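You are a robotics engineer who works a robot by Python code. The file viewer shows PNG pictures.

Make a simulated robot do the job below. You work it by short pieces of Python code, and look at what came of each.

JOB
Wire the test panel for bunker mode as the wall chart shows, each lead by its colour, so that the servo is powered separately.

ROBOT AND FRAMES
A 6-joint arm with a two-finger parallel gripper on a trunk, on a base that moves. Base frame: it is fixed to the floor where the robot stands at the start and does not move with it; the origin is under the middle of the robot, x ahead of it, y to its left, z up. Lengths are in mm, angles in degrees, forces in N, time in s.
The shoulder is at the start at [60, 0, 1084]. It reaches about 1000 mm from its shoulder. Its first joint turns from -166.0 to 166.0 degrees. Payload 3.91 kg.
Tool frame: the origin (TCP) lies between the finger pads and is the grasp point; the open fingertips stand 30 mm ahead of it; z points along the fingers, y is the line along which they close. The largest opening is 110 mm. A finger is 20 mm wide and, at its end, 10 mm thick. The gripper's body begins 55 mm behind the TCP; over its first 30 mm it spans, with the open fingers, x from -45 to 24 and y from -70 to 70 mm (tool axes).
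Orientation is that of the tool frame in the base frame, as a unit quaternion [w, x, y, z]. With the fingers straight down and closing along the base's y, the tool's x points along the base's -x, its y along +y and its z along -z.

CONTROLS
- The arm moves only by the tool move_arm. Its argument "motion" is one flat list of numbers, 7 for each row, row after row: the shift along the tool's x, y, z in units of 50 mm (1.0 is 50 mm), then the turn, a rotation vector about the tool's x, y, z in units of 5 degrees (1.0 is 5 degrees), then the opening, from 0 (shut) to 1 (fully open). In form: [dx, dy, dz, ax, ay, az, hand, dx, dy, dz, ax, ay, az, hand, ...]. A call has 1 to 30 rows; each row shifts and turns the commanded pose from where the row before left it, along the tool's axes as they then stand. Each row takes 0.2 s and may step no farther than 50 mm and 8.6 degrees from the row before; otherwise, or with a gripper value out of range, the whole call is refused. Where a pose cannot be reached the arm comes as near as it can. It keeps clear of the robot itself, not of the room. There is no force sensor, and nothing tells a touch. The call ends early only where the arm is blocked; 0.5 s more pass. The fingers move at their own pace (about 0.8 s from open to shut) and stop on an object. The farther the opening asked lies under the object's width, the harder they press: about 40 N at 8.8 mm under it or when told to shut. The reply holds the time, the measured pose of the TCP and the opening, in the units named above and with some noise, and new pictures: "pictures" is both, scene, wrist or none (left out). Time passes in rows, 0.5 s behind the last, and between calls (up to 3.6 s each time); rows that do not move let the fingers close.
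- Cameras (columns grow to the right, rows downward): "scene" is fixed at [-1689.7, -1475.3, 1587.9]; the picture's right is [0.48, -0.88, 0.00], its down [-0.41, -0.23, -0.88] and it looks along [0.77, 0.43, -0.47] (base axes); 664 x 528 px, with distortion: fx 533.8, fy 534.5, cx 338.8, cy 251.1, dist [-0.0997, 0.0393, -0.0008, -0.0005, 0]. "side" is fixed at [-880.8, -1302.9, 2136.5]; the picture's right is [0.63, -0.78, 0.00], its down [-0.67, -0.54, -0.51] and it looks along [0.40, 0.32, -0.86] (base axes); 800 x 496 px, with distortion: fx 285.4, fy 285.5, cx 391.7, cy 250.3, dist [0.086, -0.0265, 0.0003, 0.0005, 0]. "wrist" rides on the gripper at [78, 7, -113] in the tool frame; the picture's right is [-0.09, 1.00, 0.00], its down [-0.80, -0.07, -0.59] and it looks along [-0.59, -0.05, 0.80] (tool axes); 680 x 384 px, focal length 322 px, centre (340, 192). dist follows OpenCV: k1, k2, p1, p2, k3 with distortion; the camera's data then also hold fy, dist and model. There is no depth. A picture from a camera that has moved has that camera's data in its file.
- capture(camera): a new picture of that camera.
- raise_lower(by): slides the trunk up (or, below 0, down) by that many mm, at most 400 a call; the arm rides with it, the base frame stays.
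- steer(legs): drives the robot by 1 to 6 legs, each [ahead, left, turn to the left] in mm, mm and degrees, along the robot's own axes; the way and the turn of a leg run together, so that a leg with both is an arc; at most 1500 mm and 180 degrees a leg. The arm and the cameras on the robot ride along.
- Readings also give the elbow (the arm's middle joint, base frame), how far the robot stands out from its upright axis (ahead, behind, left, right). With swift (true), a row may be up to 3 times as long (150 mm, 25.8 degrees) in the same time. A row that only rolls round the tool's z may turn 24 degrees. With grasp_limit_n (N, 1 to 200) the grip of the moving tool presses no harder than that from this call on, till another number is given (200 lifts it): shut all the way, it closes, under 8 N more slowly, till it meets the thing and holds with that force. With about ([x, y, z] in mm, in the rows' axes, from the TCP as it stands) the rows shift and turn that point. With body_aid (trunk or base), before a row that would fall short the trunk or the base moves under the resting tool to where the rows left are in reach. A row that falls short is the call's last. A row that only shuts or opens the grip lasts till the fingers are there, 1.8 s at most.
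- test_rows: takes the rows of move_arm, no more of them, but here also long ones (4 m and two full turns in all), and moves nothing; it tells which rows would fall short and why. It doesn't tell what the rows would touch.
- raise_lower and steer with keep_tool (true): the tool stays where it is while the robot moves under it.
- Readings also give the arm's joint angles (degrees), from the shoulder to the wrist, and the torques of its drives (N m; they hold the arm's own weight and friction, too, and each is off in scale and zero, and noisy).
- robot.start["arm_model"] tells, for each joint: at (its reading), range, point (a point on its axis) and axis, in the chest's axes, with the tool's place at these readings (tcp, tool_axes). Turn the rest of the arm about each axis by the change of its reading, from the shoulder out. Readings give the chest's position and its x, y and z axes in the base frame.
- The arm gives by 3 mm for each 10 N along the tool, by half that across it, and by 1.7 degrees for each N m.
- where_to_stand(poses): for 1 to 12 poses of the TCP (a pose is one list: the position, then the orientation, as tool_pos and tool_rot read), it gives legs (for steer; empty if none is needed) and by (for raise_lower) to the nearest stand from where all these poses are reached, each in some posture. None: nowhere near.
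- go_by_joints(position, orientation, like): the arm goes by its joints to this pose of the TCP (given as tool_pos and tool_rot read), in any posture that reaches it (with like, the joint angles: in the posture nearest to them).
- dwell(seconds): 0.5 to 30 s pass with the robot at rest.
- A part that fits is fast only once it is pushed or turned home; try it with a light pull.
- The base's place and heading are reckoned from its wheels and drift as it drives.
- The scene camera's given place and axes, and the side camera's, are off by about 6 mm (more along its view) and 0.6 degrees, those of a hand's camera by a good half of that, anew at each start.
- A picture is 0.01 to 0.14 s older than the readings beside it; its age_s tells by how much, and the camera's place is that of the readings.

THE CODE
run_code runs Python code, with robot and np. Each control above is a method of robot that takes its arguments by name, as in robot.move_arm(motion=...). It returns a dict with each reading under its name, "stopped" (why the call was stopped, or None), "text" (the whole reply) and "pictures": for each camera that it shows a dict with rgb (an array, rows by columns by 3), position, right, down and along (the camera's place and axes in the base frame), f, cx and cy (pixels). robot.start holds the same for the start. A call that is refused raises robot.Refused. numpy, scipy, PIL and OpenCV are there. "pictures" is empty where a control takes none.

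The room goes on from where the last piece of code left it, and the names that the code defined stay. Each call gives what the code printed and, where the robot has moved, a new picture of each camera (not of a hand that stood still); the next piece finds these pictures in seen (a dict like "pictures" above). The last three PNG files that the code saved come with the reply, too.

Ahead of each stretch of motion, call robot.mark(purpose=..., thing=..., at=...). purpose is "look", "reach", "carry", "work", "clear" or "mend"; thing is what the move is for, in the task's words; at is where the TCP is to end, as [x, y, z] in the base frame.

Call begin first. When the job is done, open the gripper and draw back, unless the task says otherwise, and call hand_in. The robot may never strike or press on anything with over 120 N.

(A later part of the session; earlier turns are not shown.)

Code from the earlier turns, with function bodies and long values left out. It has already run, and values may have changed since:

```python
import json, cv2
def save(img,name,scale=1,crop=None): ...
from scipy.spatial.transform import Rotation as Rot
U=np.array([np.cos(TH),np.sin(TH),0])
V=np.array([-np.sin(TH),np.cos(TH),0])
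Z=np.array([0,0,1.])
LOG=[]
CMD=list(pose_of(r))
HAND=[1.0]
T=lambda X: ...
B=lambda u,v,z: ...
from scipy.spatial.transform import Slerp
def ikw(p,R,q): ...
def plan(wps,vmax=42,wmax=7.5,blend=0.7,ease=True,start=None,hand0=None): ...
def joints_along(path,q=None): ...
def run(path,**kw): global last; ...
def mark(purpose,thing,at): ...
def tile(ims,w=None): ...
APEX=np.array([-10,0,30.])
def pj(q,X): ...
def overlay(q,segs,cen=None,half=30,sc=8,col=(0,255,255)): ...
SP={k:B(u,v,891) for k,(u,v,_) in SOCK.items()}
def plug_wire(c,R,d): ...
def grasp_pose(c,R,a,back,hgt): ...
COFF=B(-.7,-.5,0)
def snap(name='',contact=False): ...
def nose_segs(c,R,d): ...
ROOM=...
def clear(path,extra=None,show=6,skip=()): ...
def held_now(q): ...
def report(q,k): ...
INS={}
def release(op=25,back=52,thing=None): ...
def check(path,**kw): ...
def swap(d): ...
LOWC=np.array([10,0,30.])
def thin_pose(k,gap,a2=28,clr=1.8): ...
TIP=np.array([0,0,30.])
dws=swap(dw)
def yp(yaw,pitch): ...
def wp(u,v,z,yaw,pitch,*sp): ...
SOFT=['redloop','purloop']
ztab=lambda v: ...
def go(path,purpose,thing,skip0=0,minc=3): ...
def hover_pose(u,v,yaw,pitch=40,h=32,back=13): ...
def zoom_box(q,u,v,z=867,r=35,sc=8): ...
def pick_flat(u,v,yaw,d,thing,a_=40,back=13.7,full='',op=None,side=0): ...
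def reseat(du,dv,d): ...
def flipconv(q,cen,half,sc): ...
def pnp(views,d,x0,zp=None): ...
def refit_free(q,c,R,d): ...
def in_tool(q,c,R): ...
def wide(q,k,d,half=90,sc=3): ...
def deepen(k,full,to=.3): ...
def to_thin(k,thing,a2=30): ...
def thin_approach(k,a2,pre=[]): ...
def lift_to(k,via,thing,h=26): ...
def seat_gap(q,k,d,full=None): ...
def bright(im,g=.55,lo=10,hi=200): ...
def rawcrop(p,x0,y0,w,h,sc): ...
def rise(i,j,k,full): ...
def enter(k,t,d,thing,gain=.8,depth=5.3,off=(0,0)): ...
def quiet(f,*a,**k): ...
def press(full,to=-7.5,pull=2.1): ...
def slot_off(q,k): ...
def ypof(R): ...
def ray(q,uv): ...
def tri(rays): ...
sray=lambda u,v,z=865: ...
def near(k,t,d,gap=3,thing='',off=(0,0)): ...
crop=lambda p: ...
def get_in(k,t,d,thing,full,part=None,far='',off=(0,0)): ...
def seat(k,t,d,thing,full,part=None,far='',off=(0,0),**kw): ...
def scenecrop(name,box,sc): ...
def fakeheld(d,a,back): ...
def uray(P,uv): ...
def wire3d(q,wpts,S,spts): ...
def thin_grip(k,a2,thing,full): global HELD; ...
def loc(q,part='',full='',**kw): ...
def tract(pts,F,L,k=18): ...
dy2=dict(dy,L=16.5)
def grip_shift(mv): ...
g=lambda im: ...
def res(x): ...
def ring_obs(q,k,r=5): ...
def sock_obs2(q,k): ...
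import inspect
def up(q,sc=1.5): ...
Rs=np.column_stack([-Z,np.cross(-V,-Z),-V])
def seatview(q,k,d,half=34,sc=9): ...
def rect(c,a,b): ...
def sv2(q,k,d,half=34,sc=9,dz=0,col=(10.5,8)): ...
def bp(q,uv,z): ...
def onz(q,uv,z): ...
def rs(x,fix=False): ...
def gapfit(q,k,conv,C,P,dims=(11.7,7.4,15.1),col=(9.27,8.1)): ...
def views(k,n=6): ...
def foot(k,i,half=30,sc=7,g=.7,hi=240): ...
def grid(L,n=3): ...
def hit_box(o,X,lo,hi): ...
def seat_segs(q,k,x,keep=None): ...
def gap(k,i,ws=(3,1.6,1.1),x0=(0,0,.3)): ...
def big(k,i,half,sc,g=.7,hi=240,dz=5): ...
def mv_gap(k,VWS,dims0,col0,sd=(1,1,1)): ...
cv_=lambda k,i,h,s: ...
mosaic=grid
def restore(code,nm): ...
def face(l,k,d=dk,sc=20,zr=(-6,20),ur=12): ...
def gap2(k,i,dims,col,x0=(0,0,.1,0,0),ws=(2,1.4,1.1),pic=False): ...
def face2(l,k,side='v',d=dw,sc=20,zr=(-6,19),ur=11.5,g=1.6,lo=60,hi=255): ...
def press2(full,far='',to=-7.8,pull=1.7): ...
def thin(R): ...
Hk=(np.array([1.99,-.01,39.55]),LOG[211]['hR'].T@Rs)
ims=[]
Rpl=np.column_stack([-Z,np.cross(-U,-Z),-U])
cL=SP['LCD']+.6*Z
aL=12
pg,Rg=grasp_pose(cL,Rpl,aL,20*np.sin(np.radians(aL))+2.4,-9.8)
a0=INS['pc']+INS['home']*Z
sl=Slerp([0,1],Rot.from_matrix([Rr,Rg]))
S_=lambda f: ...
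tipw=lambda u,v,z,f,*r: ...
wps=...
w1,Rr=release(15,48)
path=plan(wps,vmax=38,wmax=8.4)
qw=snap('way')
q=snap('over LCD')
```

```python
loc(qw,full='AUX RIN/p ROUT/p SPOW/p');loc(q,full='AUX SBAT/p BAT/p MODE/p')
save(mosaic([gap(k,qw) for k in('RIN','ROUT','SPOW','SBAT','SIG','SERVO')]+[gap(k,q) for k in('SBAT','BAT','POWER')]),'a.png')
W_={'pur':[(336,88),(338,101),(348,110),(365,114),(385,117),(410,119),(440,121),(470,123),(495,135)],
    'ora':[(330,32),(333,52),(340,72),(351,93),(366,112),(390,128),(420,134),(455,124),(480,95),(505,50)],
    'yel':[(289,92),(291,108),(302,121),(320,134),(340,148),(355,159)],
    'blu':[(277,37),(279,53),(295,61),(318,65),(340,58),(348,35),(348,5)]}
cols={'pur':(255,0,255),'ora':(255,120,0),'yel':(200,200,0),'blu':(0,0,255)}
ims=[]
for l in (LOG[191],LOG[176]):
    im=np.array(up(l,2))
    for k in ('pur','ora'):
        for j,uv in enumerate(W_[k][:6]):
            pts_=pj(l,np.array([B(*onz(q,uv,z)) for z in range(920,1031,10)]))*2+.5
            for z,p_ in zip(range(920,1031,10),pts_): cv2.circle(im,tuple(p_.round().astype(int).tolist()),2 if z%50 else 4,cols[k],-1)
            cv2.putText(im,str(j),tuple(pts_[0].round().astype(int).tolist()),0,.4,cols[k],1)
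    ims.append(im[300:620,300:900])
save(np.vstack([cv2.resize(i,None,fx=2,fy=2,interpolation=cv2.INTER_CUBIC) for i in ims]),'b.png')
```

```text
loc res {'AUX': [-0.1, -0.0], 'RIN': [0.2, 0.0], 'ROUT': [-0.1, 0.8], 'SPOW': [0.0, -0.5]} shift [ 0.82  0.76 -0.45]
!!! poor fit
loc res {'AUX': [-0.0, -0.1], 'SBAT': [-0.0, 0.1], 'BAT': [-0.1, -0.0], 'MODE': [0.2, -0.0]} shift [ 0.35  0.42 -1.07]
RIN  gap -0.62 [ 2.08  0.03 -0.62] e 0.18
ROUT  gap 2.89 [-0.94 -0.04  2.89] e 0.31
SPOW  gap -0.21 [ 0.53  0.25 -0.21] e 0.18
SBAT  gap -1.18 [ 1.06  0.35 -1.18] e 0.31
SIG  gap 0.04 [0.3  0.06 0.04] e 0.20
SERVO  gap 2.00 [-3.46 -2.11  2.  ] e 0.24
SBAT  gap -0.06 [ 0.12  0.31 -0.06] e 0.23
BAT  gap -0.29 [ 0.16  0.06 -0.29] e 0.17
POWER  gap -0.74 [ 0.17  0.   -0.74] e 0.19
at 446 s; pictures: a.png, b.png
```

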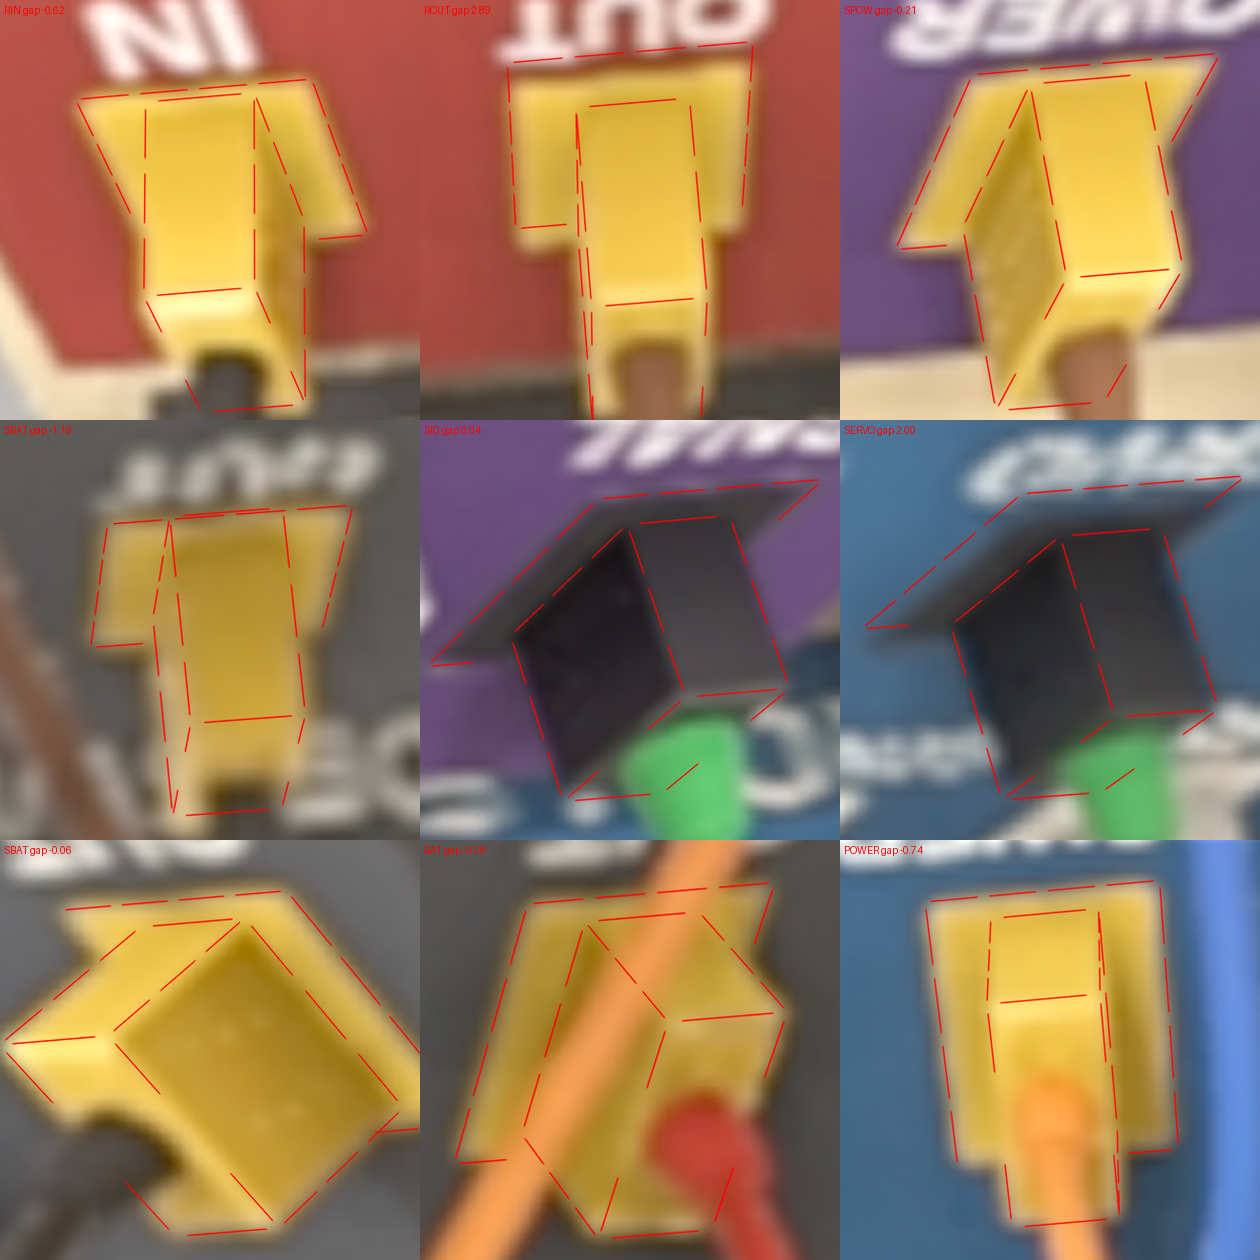

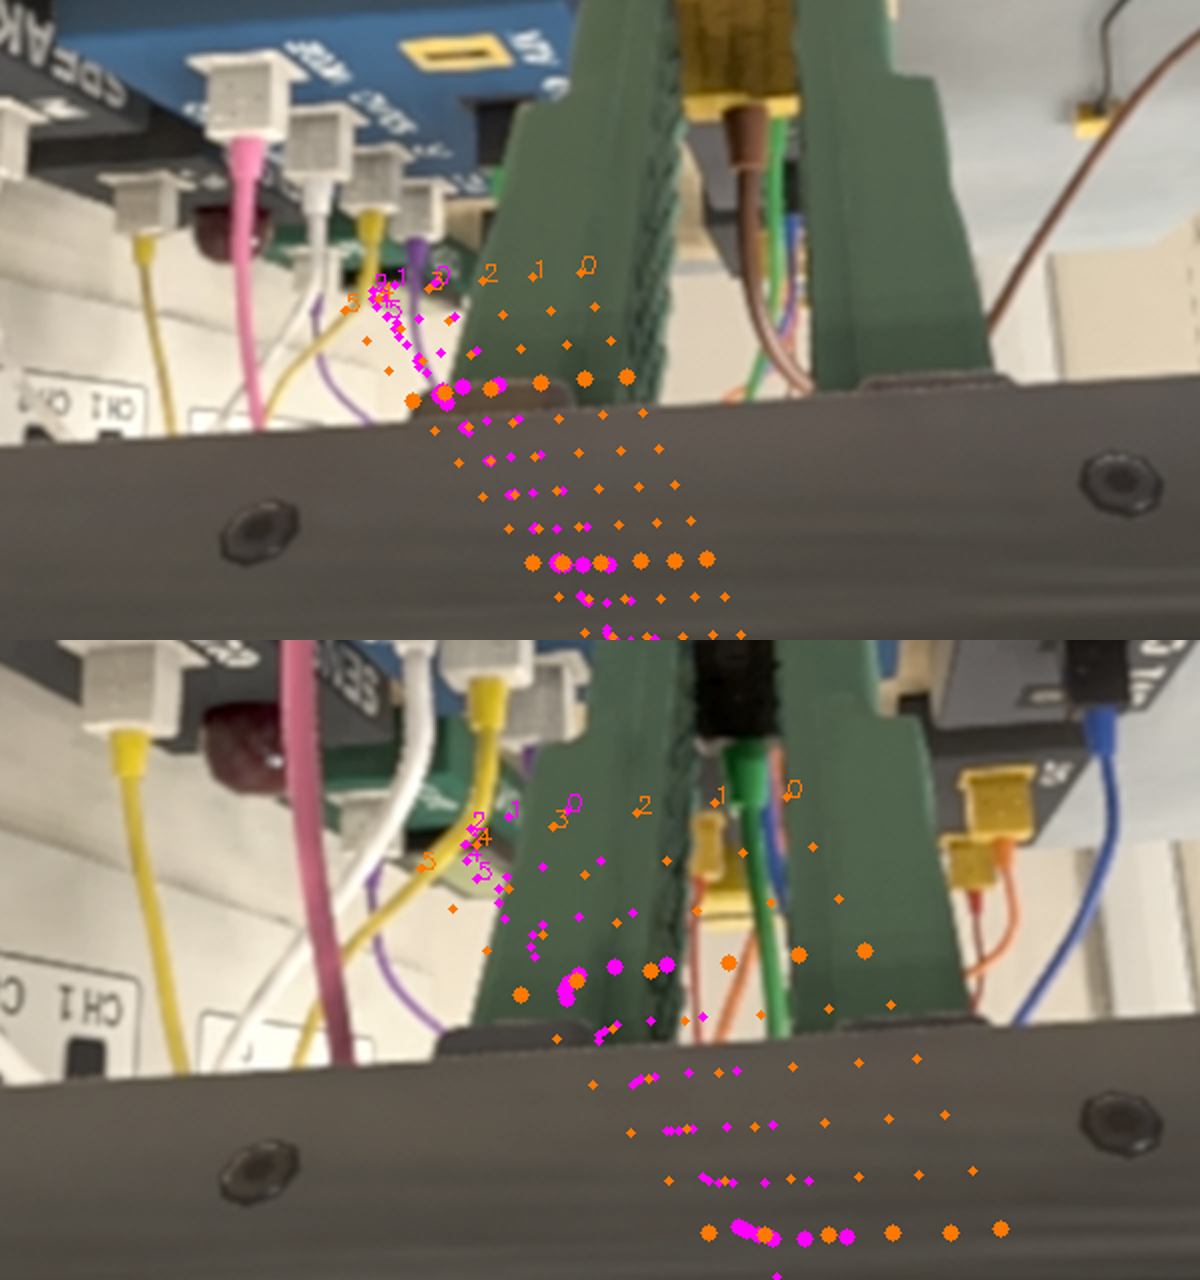

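```python
off=.5*(q['cp']-q['hp'])-.5*COFF;print(T(off));pc=pg+off
wps=[(pc-22*U+70*Z,Rg,19/110,.8),(pc-21*U+14*Z,Rg,None,.6),(pc-6*U+3*Z,Rg,None,.45),(pc,Rg,None,.35)]
path=plan(wps,vmax=28,wmax=8,blend=.4)
for p_,R_,h_ in path: print(T(p_+R_@TIP).round(0),end=' ')
ok,cl=check(path,skip=SOFT,show=5);assert ok and cl>1.5
mark('mend','purple lead',pg);run(path)
q=snap('LCD regrip');save(up(q,2),'a.png')
```

```text
[0.76 0.19 1.41]
[ 638. -140. 1011.] [ 640. -140.  989.] [ 641. -140.  969.] [ 642. -140.  951.] [ 642. -140.  935.] [ 643. -140.  919.] [ 648. -140.  908.] [ 658. -140.  901.] [ 664. -140.  898.] 9 rows; nan 0 end q [-14.  48.  86.  -5.  34.  18.] margin [149.  70.  63. 159.  68. 153.] forearm: wall 116, above 1015 57
  clear [(4.1, 'finger', 'ctrl', 8), (7.0, 'finger', 'POWERplug', 5), (7.4, 'finger', 'IRplug', 8), (13.7, 'finger', 'RADIOplug', 6), (25.1, 'finger', 'board', 8)]
t 448.3 at [ 656.76 -143.27  926.1 ] err [-0.57 -3.05 -1.45] deg 0.35 open 19.8 stopped None q [-14.   47.9  86.6  -5.5  33.6  17.9] chestz 1085.6
at 448 s; pictures: scene, wrist, side, a.png
```

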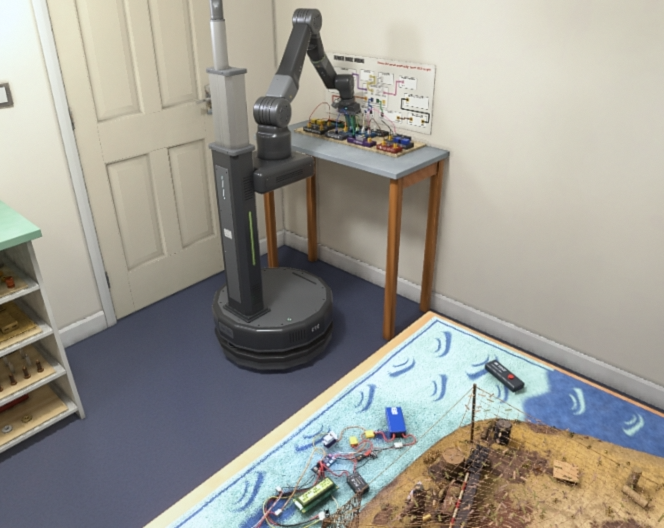

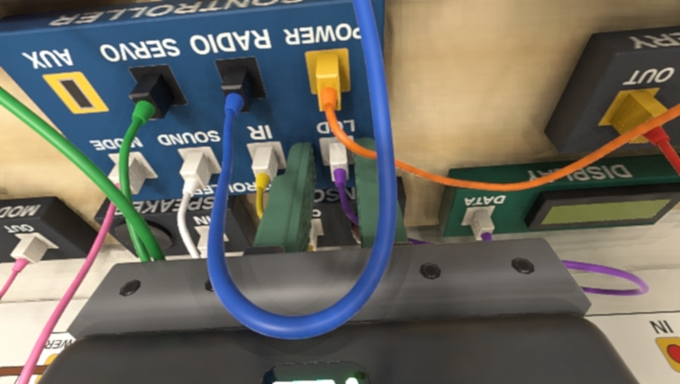

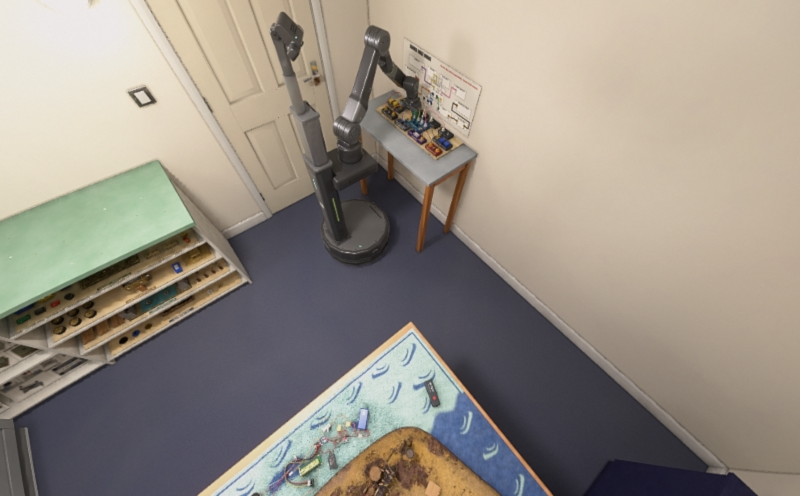

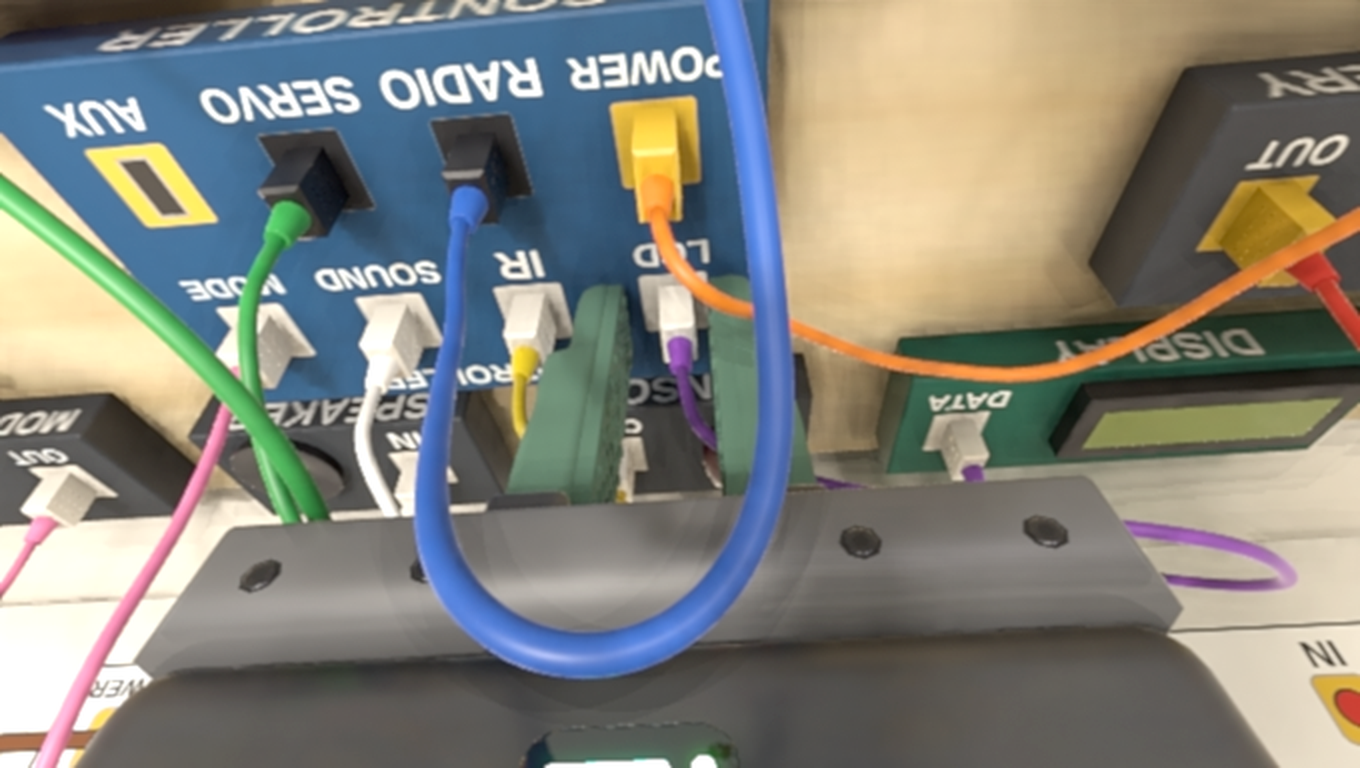

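```python
FULL='AUX POWER/p SOUND/p IR/p DATA/p'
loc(q,full=FULL);print('hand',T(q['hp']),'cmd-hand',T(q['cp']-q['hp']),'low',T(q['hp']+q['hR']@LOWC),'plug in tool',q['hR'].T@(cL-q['hp']),Rot.from_matrix(q['hR']@Rg.T).as_rotvec(degrees=True))
save(np.hstack([overlay(q,plug_wire(cL,Rpl,dws),cen=cL+6*Z,half=32,sc=10),overlay(q,plug_wire(SP['IR'],Rpl,dws),cen=SP['IR']+6*Z,half=32,sc=10)]),'a.png')
```

```text
loc res {'AUX': [-0.0, 0.1], 'POWER': [-0.0, -0.3], 'SOUND': [0.2, 0.0], 'IR': [-0.0, 0.0], 'DATA': [-0.1, 0.1]} shift [-0.12  0.33 -0.27]
hand [ 656.31 -142.21  925.51] cmd-hand [1.02 1.99 2.03] low [ 652.88 -142.29  894.08] plug in tool [ 0.68  1.86 33.82] [-0.16 -0.16  0.14]
at 448 s; pictures: a.png
```

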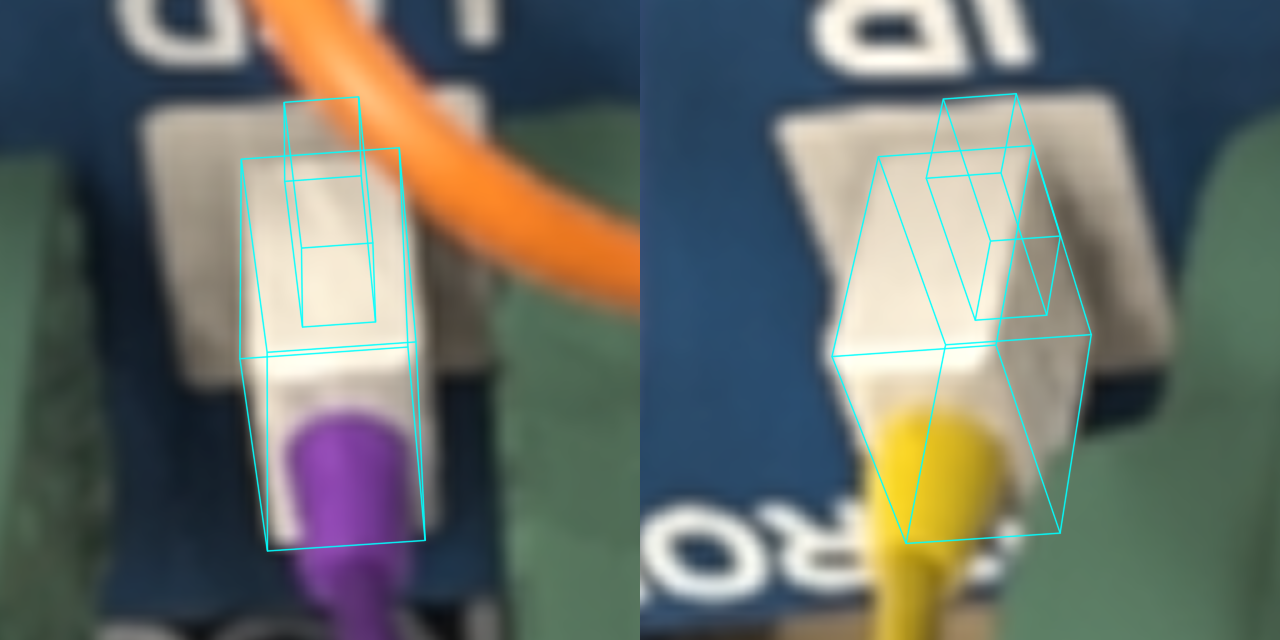

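```python
mv=2.1*V+.2*U;mark('mend','purple lead',q['hp']+mv+7.5*Z)
run([(CMD[0]+mv,CMD[1],HAND[0]),(CMD[0]+mv,CMD[1],0),(CMD[0]+mv,CMD[1],0),(CMD[0]+mv,CMD[1],0)])
qa=snap('LCD regrip shut',True);loc(qa,full=FULL)
HELD=(qa['hR'].T@(cL-qa['hp']),qa['hR'].T@Rpl);print(HELD[0],'clear %.1f'%((HELD[0]-LOWC)@HELD[1][:,0]));report(qa,'LCD')
p0=CMD[0].copy();run([(p0+1.7*Z,CMD[1],0)]);qb=snap('LCD try',True);loc(qb,full=FULL);report(qb,'LCD')
run([(p0+4.5*Z,CMD[1],0),(p0+7.5*Z,CMD[1],0)]);qc=snap('LCD clear');loc(qc,full=FULL);report(qc,'LCD')
save(tile([np.asarray(bright(np.asarray(rawcrop(l,303,116,64,70,7)),.9,15,250)) for l in(qa,qb,qc)]),'a.png')
```

```text
t 449.6 at [ 657.14 -141.34  926.6 ] err [-0.39 -3.22 -0.95] deg 0.35 open 6.9 stopped None q [-14.2  47.9  86.6  -5.5  33.7  18.1] chestz 1085.6
loc res {'AUX': [-0.1, 0.0], 'POWER': [-0.0, -0.1], 'SOUND': [0.2, -0.0], 'IR': [-0.0, 0.1], 'DATA': [-0.1, -0.0]} shift [-0.39 -0.03 -0.95]
[ 0.44  0.   34.15] clear 2.0
plug-sock [0.  0.  0.6] cmd-hand [1.56 2.2  1.77] tilt [-0.19 -0.26  0.15] torq [-0.89, -24.51, 0.92, -4.86, -1.11, -0.37, -0.03]
t 450.0 at [ 657.21 -141.22  926.6 ] err [-0.32 -3.1  -2.65] deg 0.32 open 6.9 stopped None q [-14.3  47.9  86.6  -5.8  33.8  18.5] chestz 1085.5
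loc res {'AUX': [-0.1, 0.1], 'POWER': [0.0, -0.2], 'SOUND': [0.3, -0.1], 'IR': [-0.0, 0.1], 'DATA': [-0.1, 0.1]} shift [-0.84  1.53 -0.34]
plug-sock [-0.04  0.03  0.55] cmd-hand [1.56 2.09 3.51] tilt [-0.32 -0.19  0.11] torq [-2.18, -26.57, 0.45, -6.14, -1.0, -0.58, -0.08]
t 450.9 at [ 655.66 -138.09  933.1 ] err [-1.87  0.03 -1.95] deg 0.53 open 6.9 stopped None q [-14.4  47.2  86.4  -5.8  34.7  18.5] chestz 1085.7
loc res {'AUX': [-0.1, 0.2], 'POWER': [-0.0, -0.6], 'SOUND': [0.4, -0.0], 'IR': [0.1, -0.1], 'DATA': [-0.6, 1.6]} shift [-0.16 -1.21 -0.4 ]
!!! poor fit
plug-sock [0.04 0.09 8.34] cmd-hand [1.5  2.02 1.53] tilt [-0.3  -0.21  0.01] torq [-2.48, -24.67, 0.92, -5.49, -0.74, -0.63, 0.01]
at 451 s; pictures: scene, wrist, side, a.png
```

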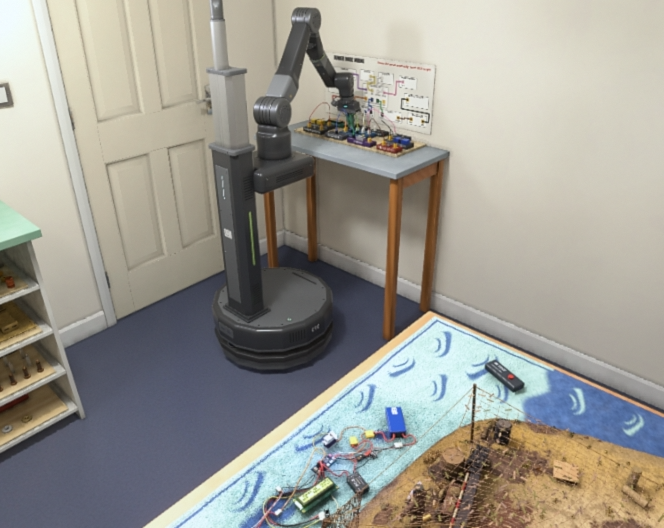

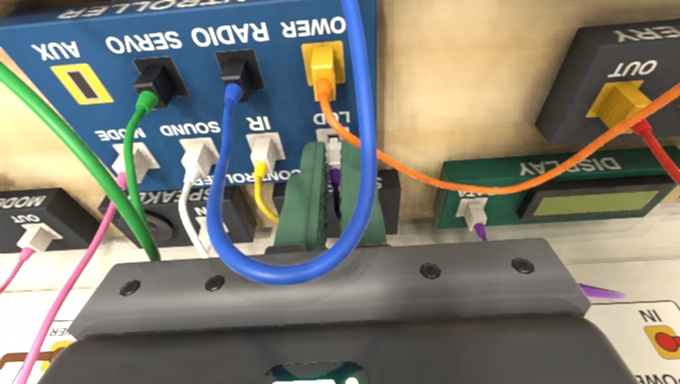

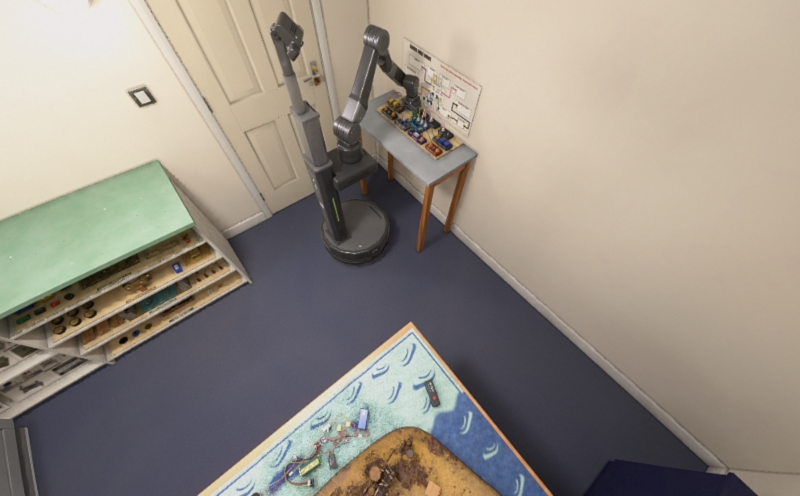

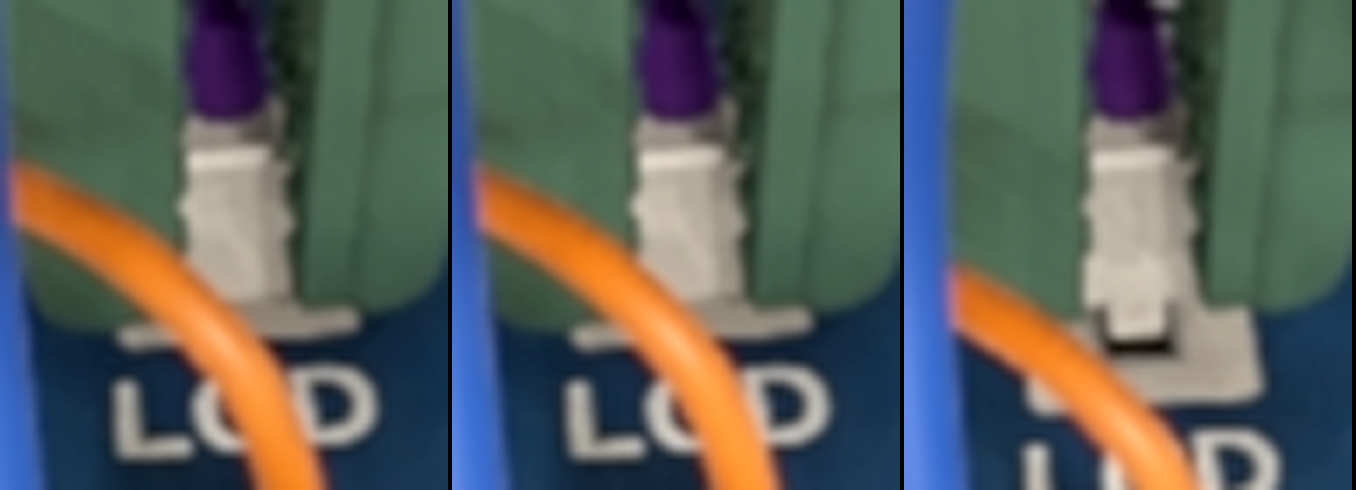

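```python
FULL='AUX POWER/p SOUND/p IR/p';loc(qc,full=FULL);report(qc,'LCD')
enter('LCD',-U,dws,'purple lead',depth=5.0,gain=.7,off=(0,0))
p=snap('entered',True);loc(p,full=FULL);report(p,'LCD');e=T(held_now(p)[0]-SP['LCD'])
assert e[2]<4.3
q1,q2=press2(FULL,to=-7.5,pull=1.5)
```

```text
loc res {'AUX': [-0.0, 0.0], 'POWER': [-0.1, -0.1], 'SOUND': [0.2, -0.0], 'IR': [-0.1, 0.1]} shift [-0.44 -1.06 -0.26]
plug-sock [-0.27  0.26  8.47] cmd-hand [1.78 1.87 1.39] tilt [-0.3  -0.18  0.16] torq [-2.48, -24.67, 0.92, -5.49, -0.74, -0.63, 0.01]
t 452.1 at [ 657.55 -140.01  930.5 ] err [-0.17 -1.71  3.09] deg 0.61 open 7.0 stopped None q [-14.5  47.6  86.6  -6.1  33.9  18.8] chestz 1085.2
   plug-sock [ 0.6  -0.08  5.25] cmd 1.3 torq [ -2.94 -19.73  -2.66  -0.34  -0.44  -0.02]
loc res {'AUX': [-0.0, -0.0], 'POWER': [-0.0, -0.1], 'SOUND': [0.2, -0.0], 'IR': [-0.1, 0.1]} shift [-0.43  0.13  0.2 ]
plug-sock [0.23 0.49 5.3 ] cmd-hand [ 1.63  1.4  -3.04] tilt [-0.39 -0.44  0.14] torq [-2.94, -19.73, 0.85, -2.66, -0.34, -0.44, -0.02]
Traceback (most recent call last):
  File "code286", line 5, in <module>
    assert e[2]<4.3
           ^^^^^^^^
AssertionError
at 452 s; pictures: scene, wrist, side
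```

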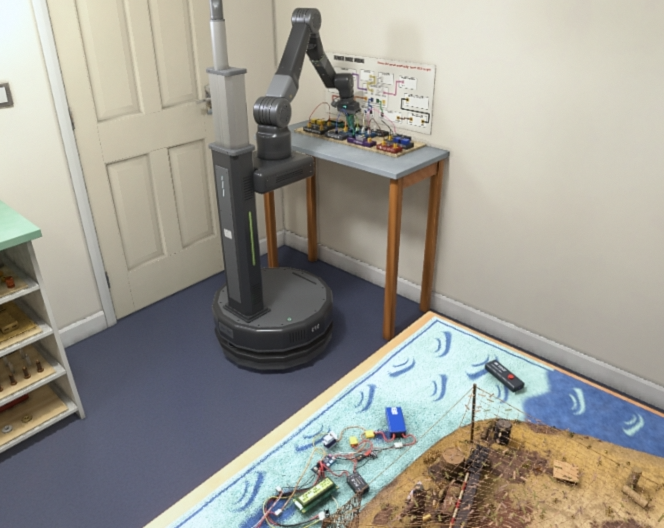

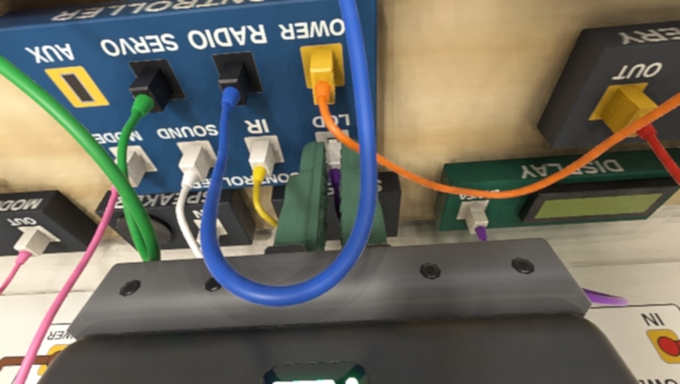

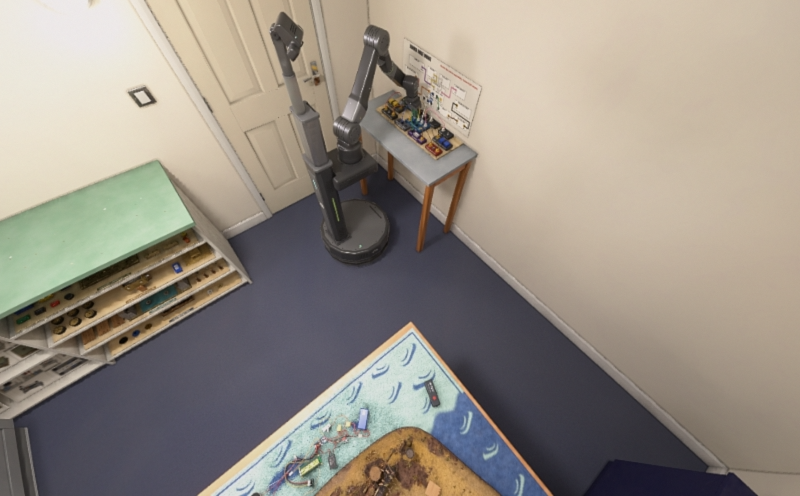

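```python
save(tile([np.asarray(bright(np.asarray(rawcrop(l,311,122,44,48,13)),1.,15,250)) for l in(qc,p)]),'a.png')
```

```text
at 452 s; pictures: a.png
```

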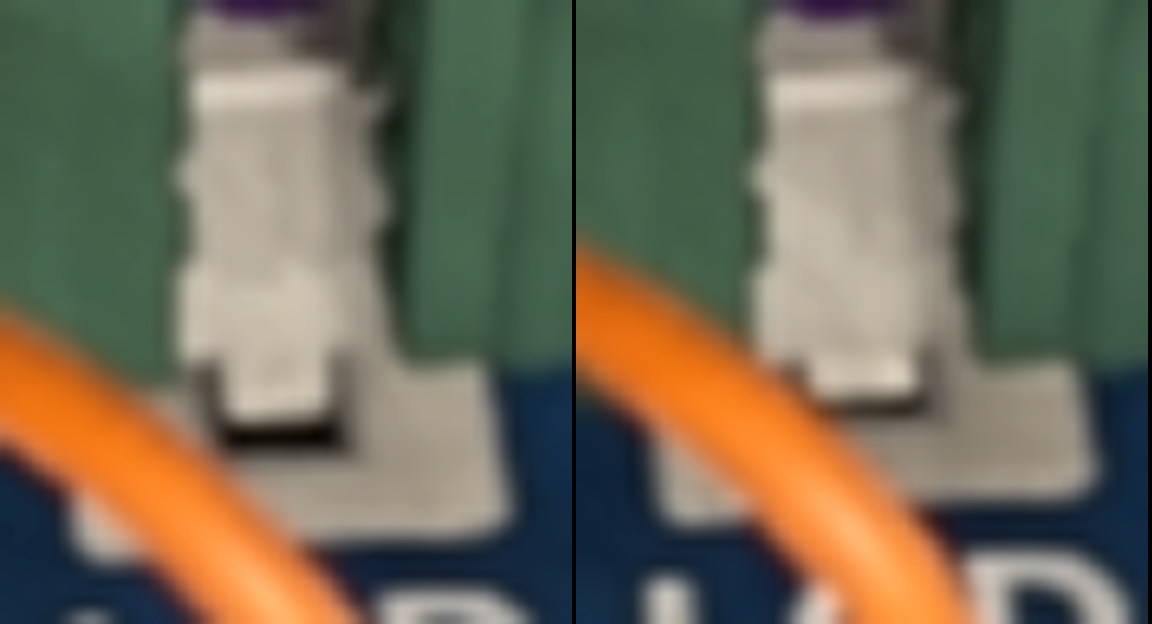

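```python
reseat(-.3,-.55,dws)
p2=snap('entered',True);loc(p2,full=FULL);report(p2,'LCD')
save(tile([np.asarray(bright(np.asarray(rawcrop(l,311,122,44,48,13)),1.,15,250)) for l in(p,p2)]),'a.png')
```

```text
t 453.1 at [ 655.88 -139.47  929.8 ] err [-1.54 -0.62  2.19] deg 0.53 open 7.0 stopped None q [-14.4  47.5  86.7  -5.9  33.8  18.5] chestz 1085.1
   plug-sock [-0.19  0.37  3.69] cmd 1.5 torq [ -1.81 -20.28  -3.26  -0.67  -0.17  -0.07]
loc res {'AUX': [-0.1, 0.0], 'POWER': [-0.0, -0.1], 'SOUND': [0.2, -0.0], 'IR': [-0.1, 0.1]} shift [-0.03 -0.4   0.82]
plug-sock [-0.15  0.4   4.36] cmd-hand [ 1.72  0.99 -1.9 ] tilt [-0.31 -0.46  0.17] torq [-1.81, -20.28, 0.8, -3.26, -0.67, -0.17, -0.07]
at 453 s; pictures: scene, wrist, side, a.png
```

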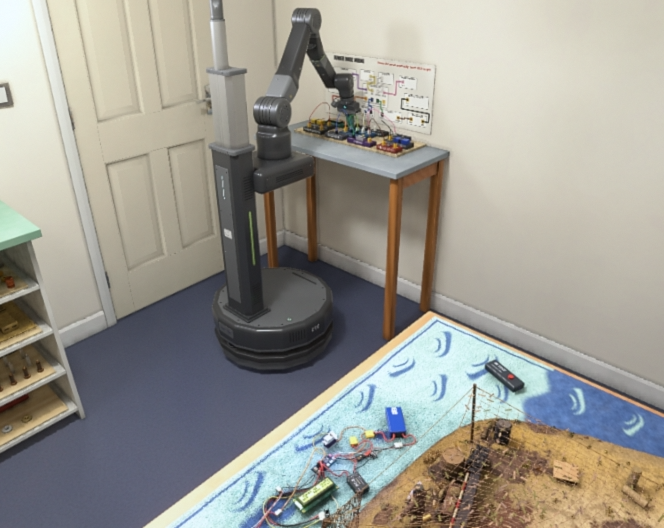

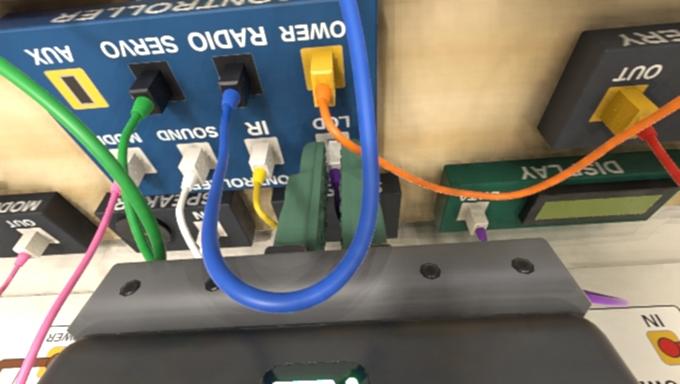

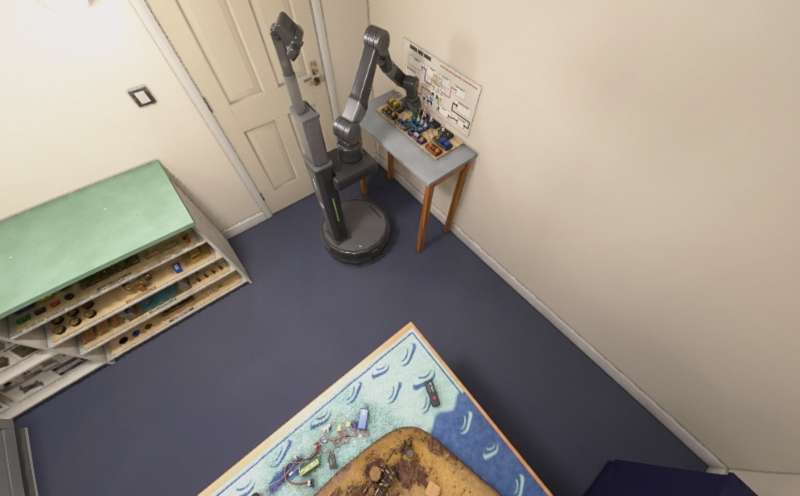

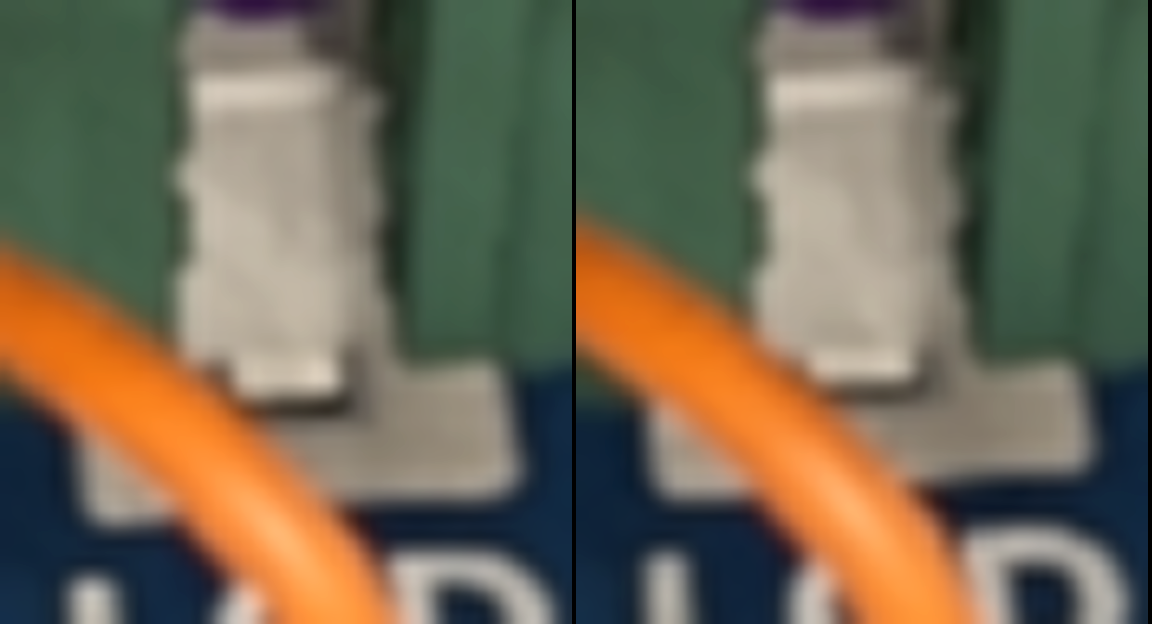

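```python
INS['zoff']=1.2
q1,q2=press2(FULL,to=-7.8,pull=1.6)
```

```text
t 454.1 at [ 655.48 -139.98  925.7 ] err [-1.93 -1.12  7.39] deg 0.88 open 7.0 stopped None q [-14.3  48.1  86.8  -6.   32.9  18.7] chestz 1086.1
loc res {'AUX': [-0.0, 0.0], 'POWER': [-0.0, -0.1], 'SOUND': [0.3, -0.0], 'IR': [-0.1, 0.1]} shift [0.25 0.06 0.16]
plug-sock [-0.27  0.23  0.54] cmd-hand [ 2.04  1.22 -7.34] tilt [-0.22 -0.8   0.19] torq [-2.19, -12.68, 0.83, 0.11, 0.07, 0.16, -0.03]
fingertip over the module 2.47
t 455.0 at [ 655.9  -139.98  926.1 ] err [-1.52 -1.13 -2.75] deg 0.47 open 7.0 stopped None q [-14.3  47.8  86.6  -5.8  33.8  18.5] chestz 1086.1
loc res {'AUX': [-0.0, -0.0], 'POWER': [-0.0, 0.0], 'SOUND': [0.2, -0.1], 'IR': [-0.1, 0.2]} shift [ 0.07 -0.1   0.47]
plug-sock [-0.28  0.23  0.63] cmd-hand [1.68 1.18 3.04] tilt [-0.3  -0.18  0.17] torq [-2.77, -26.79, 0.84, -6.54, -1.15, -0.82, -0.03]
moved by [-0.01 -0.01  0.08] hm 1.1
at 455 s; pictures: scene, wrist, side, a.png
```

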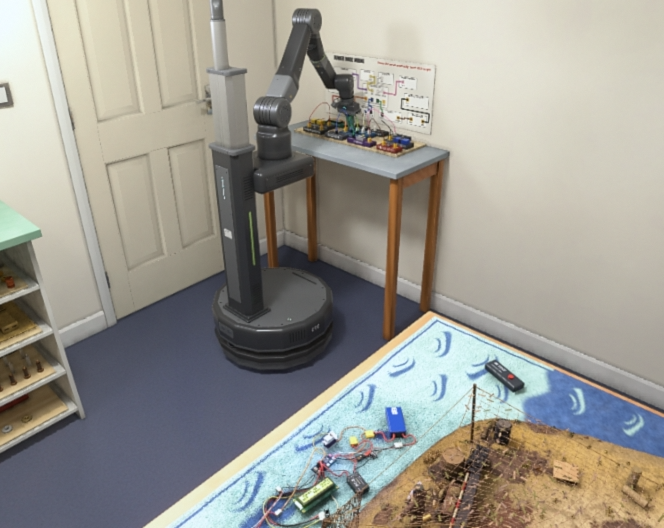

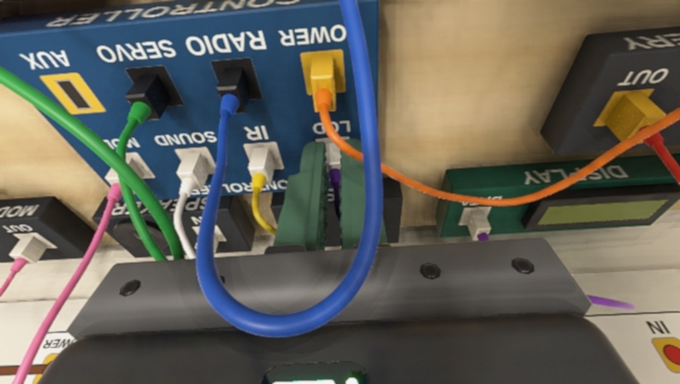

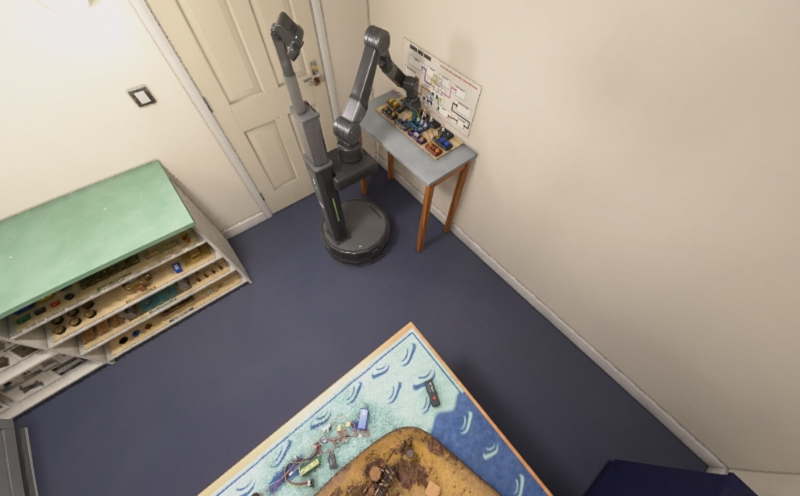

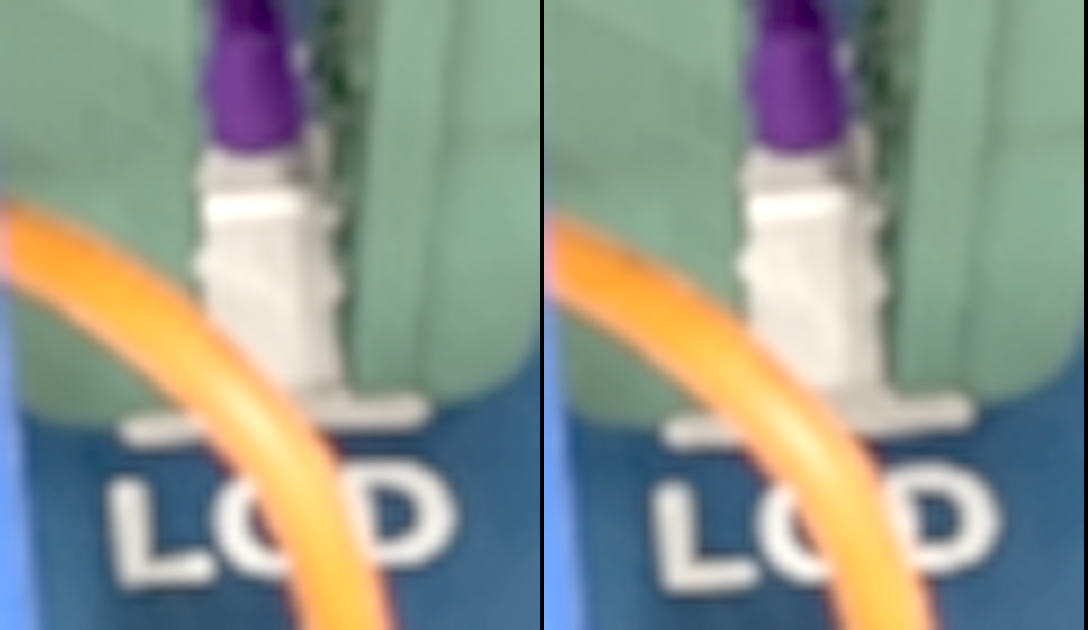

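```python
a0=INS['pc']+INS['home']*Z;Rr=INS['Rc'];end=B(500,-190,1120)
wps=[(a0-7*U+4*Z,Rr,None,.45),(a0-20*U+16*Z,Rr,None,.55),(a0-22*U+70*Z,Rr,None,.7),(a0-30*U+150*Z,Rr,None),(end,Rr,60/110,.8)]
path=plan(wps,vmax=32,wmax=8,blend=.4,start=(a0,Rr),hand0=18/110)
for p_,R_,h_ in path: print(T(p_+R_@TIP).round(0),round(h_*110),end=' ')
ok,cl=check(path,skip=SOFT,show=4);assert ok and cl>1.5
mark('clear','purple lead',end);run([(a0,Rr,18/110)]*2+path)
q=snap('final');save(up(q,2),'a.png');save(scenecrop('scene',(290,90,450,180),8),'b.png')
```

```text
[ 656. -139.  903.] 18 [ 645. -139.  916.] 18 [ 643. -139.  938.] 18 [ 642. -139.  960.] 18 [ 640. -139.  987.] 18 [ 637. -139. 1018.] 18 [ 630. -140. 1046.] 19 [ 610. -148. 1056.] 26 [ 588. -157. 1063.] 33 [ 566. -166. 1071.] 40 [ 543. -175. 1078.] 48 [ 521. -184. 1086.] 55 [ 506. -190. 1091.] 60 13 rows; nan 0 end q [-13.  13. 103.  -3.  53.  14.] margin [149.  71.  49. 159.  62. 153.] forearm: wall 125, above 1015 62
  clear [(7.4, 'finger', 'POWERplug', 1), (9.3, 'finger', 'ctrl', 0), (12.0, 'finger', 'IRplug', 0), (16.8, 'finger', 'RADIOplug', 1)]
t 459.2 at [ 498.12 -189.53 1116.2 ] err [-1.88  0.47 -3.8 ] deg 0.56 open 59.9 stopped None q [-12.8  12.5 103.5  -3.6  51.9  14.3] chestz 1086.2
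at 459 s; pictures: scene, wrist, side, a.png, b.png
```

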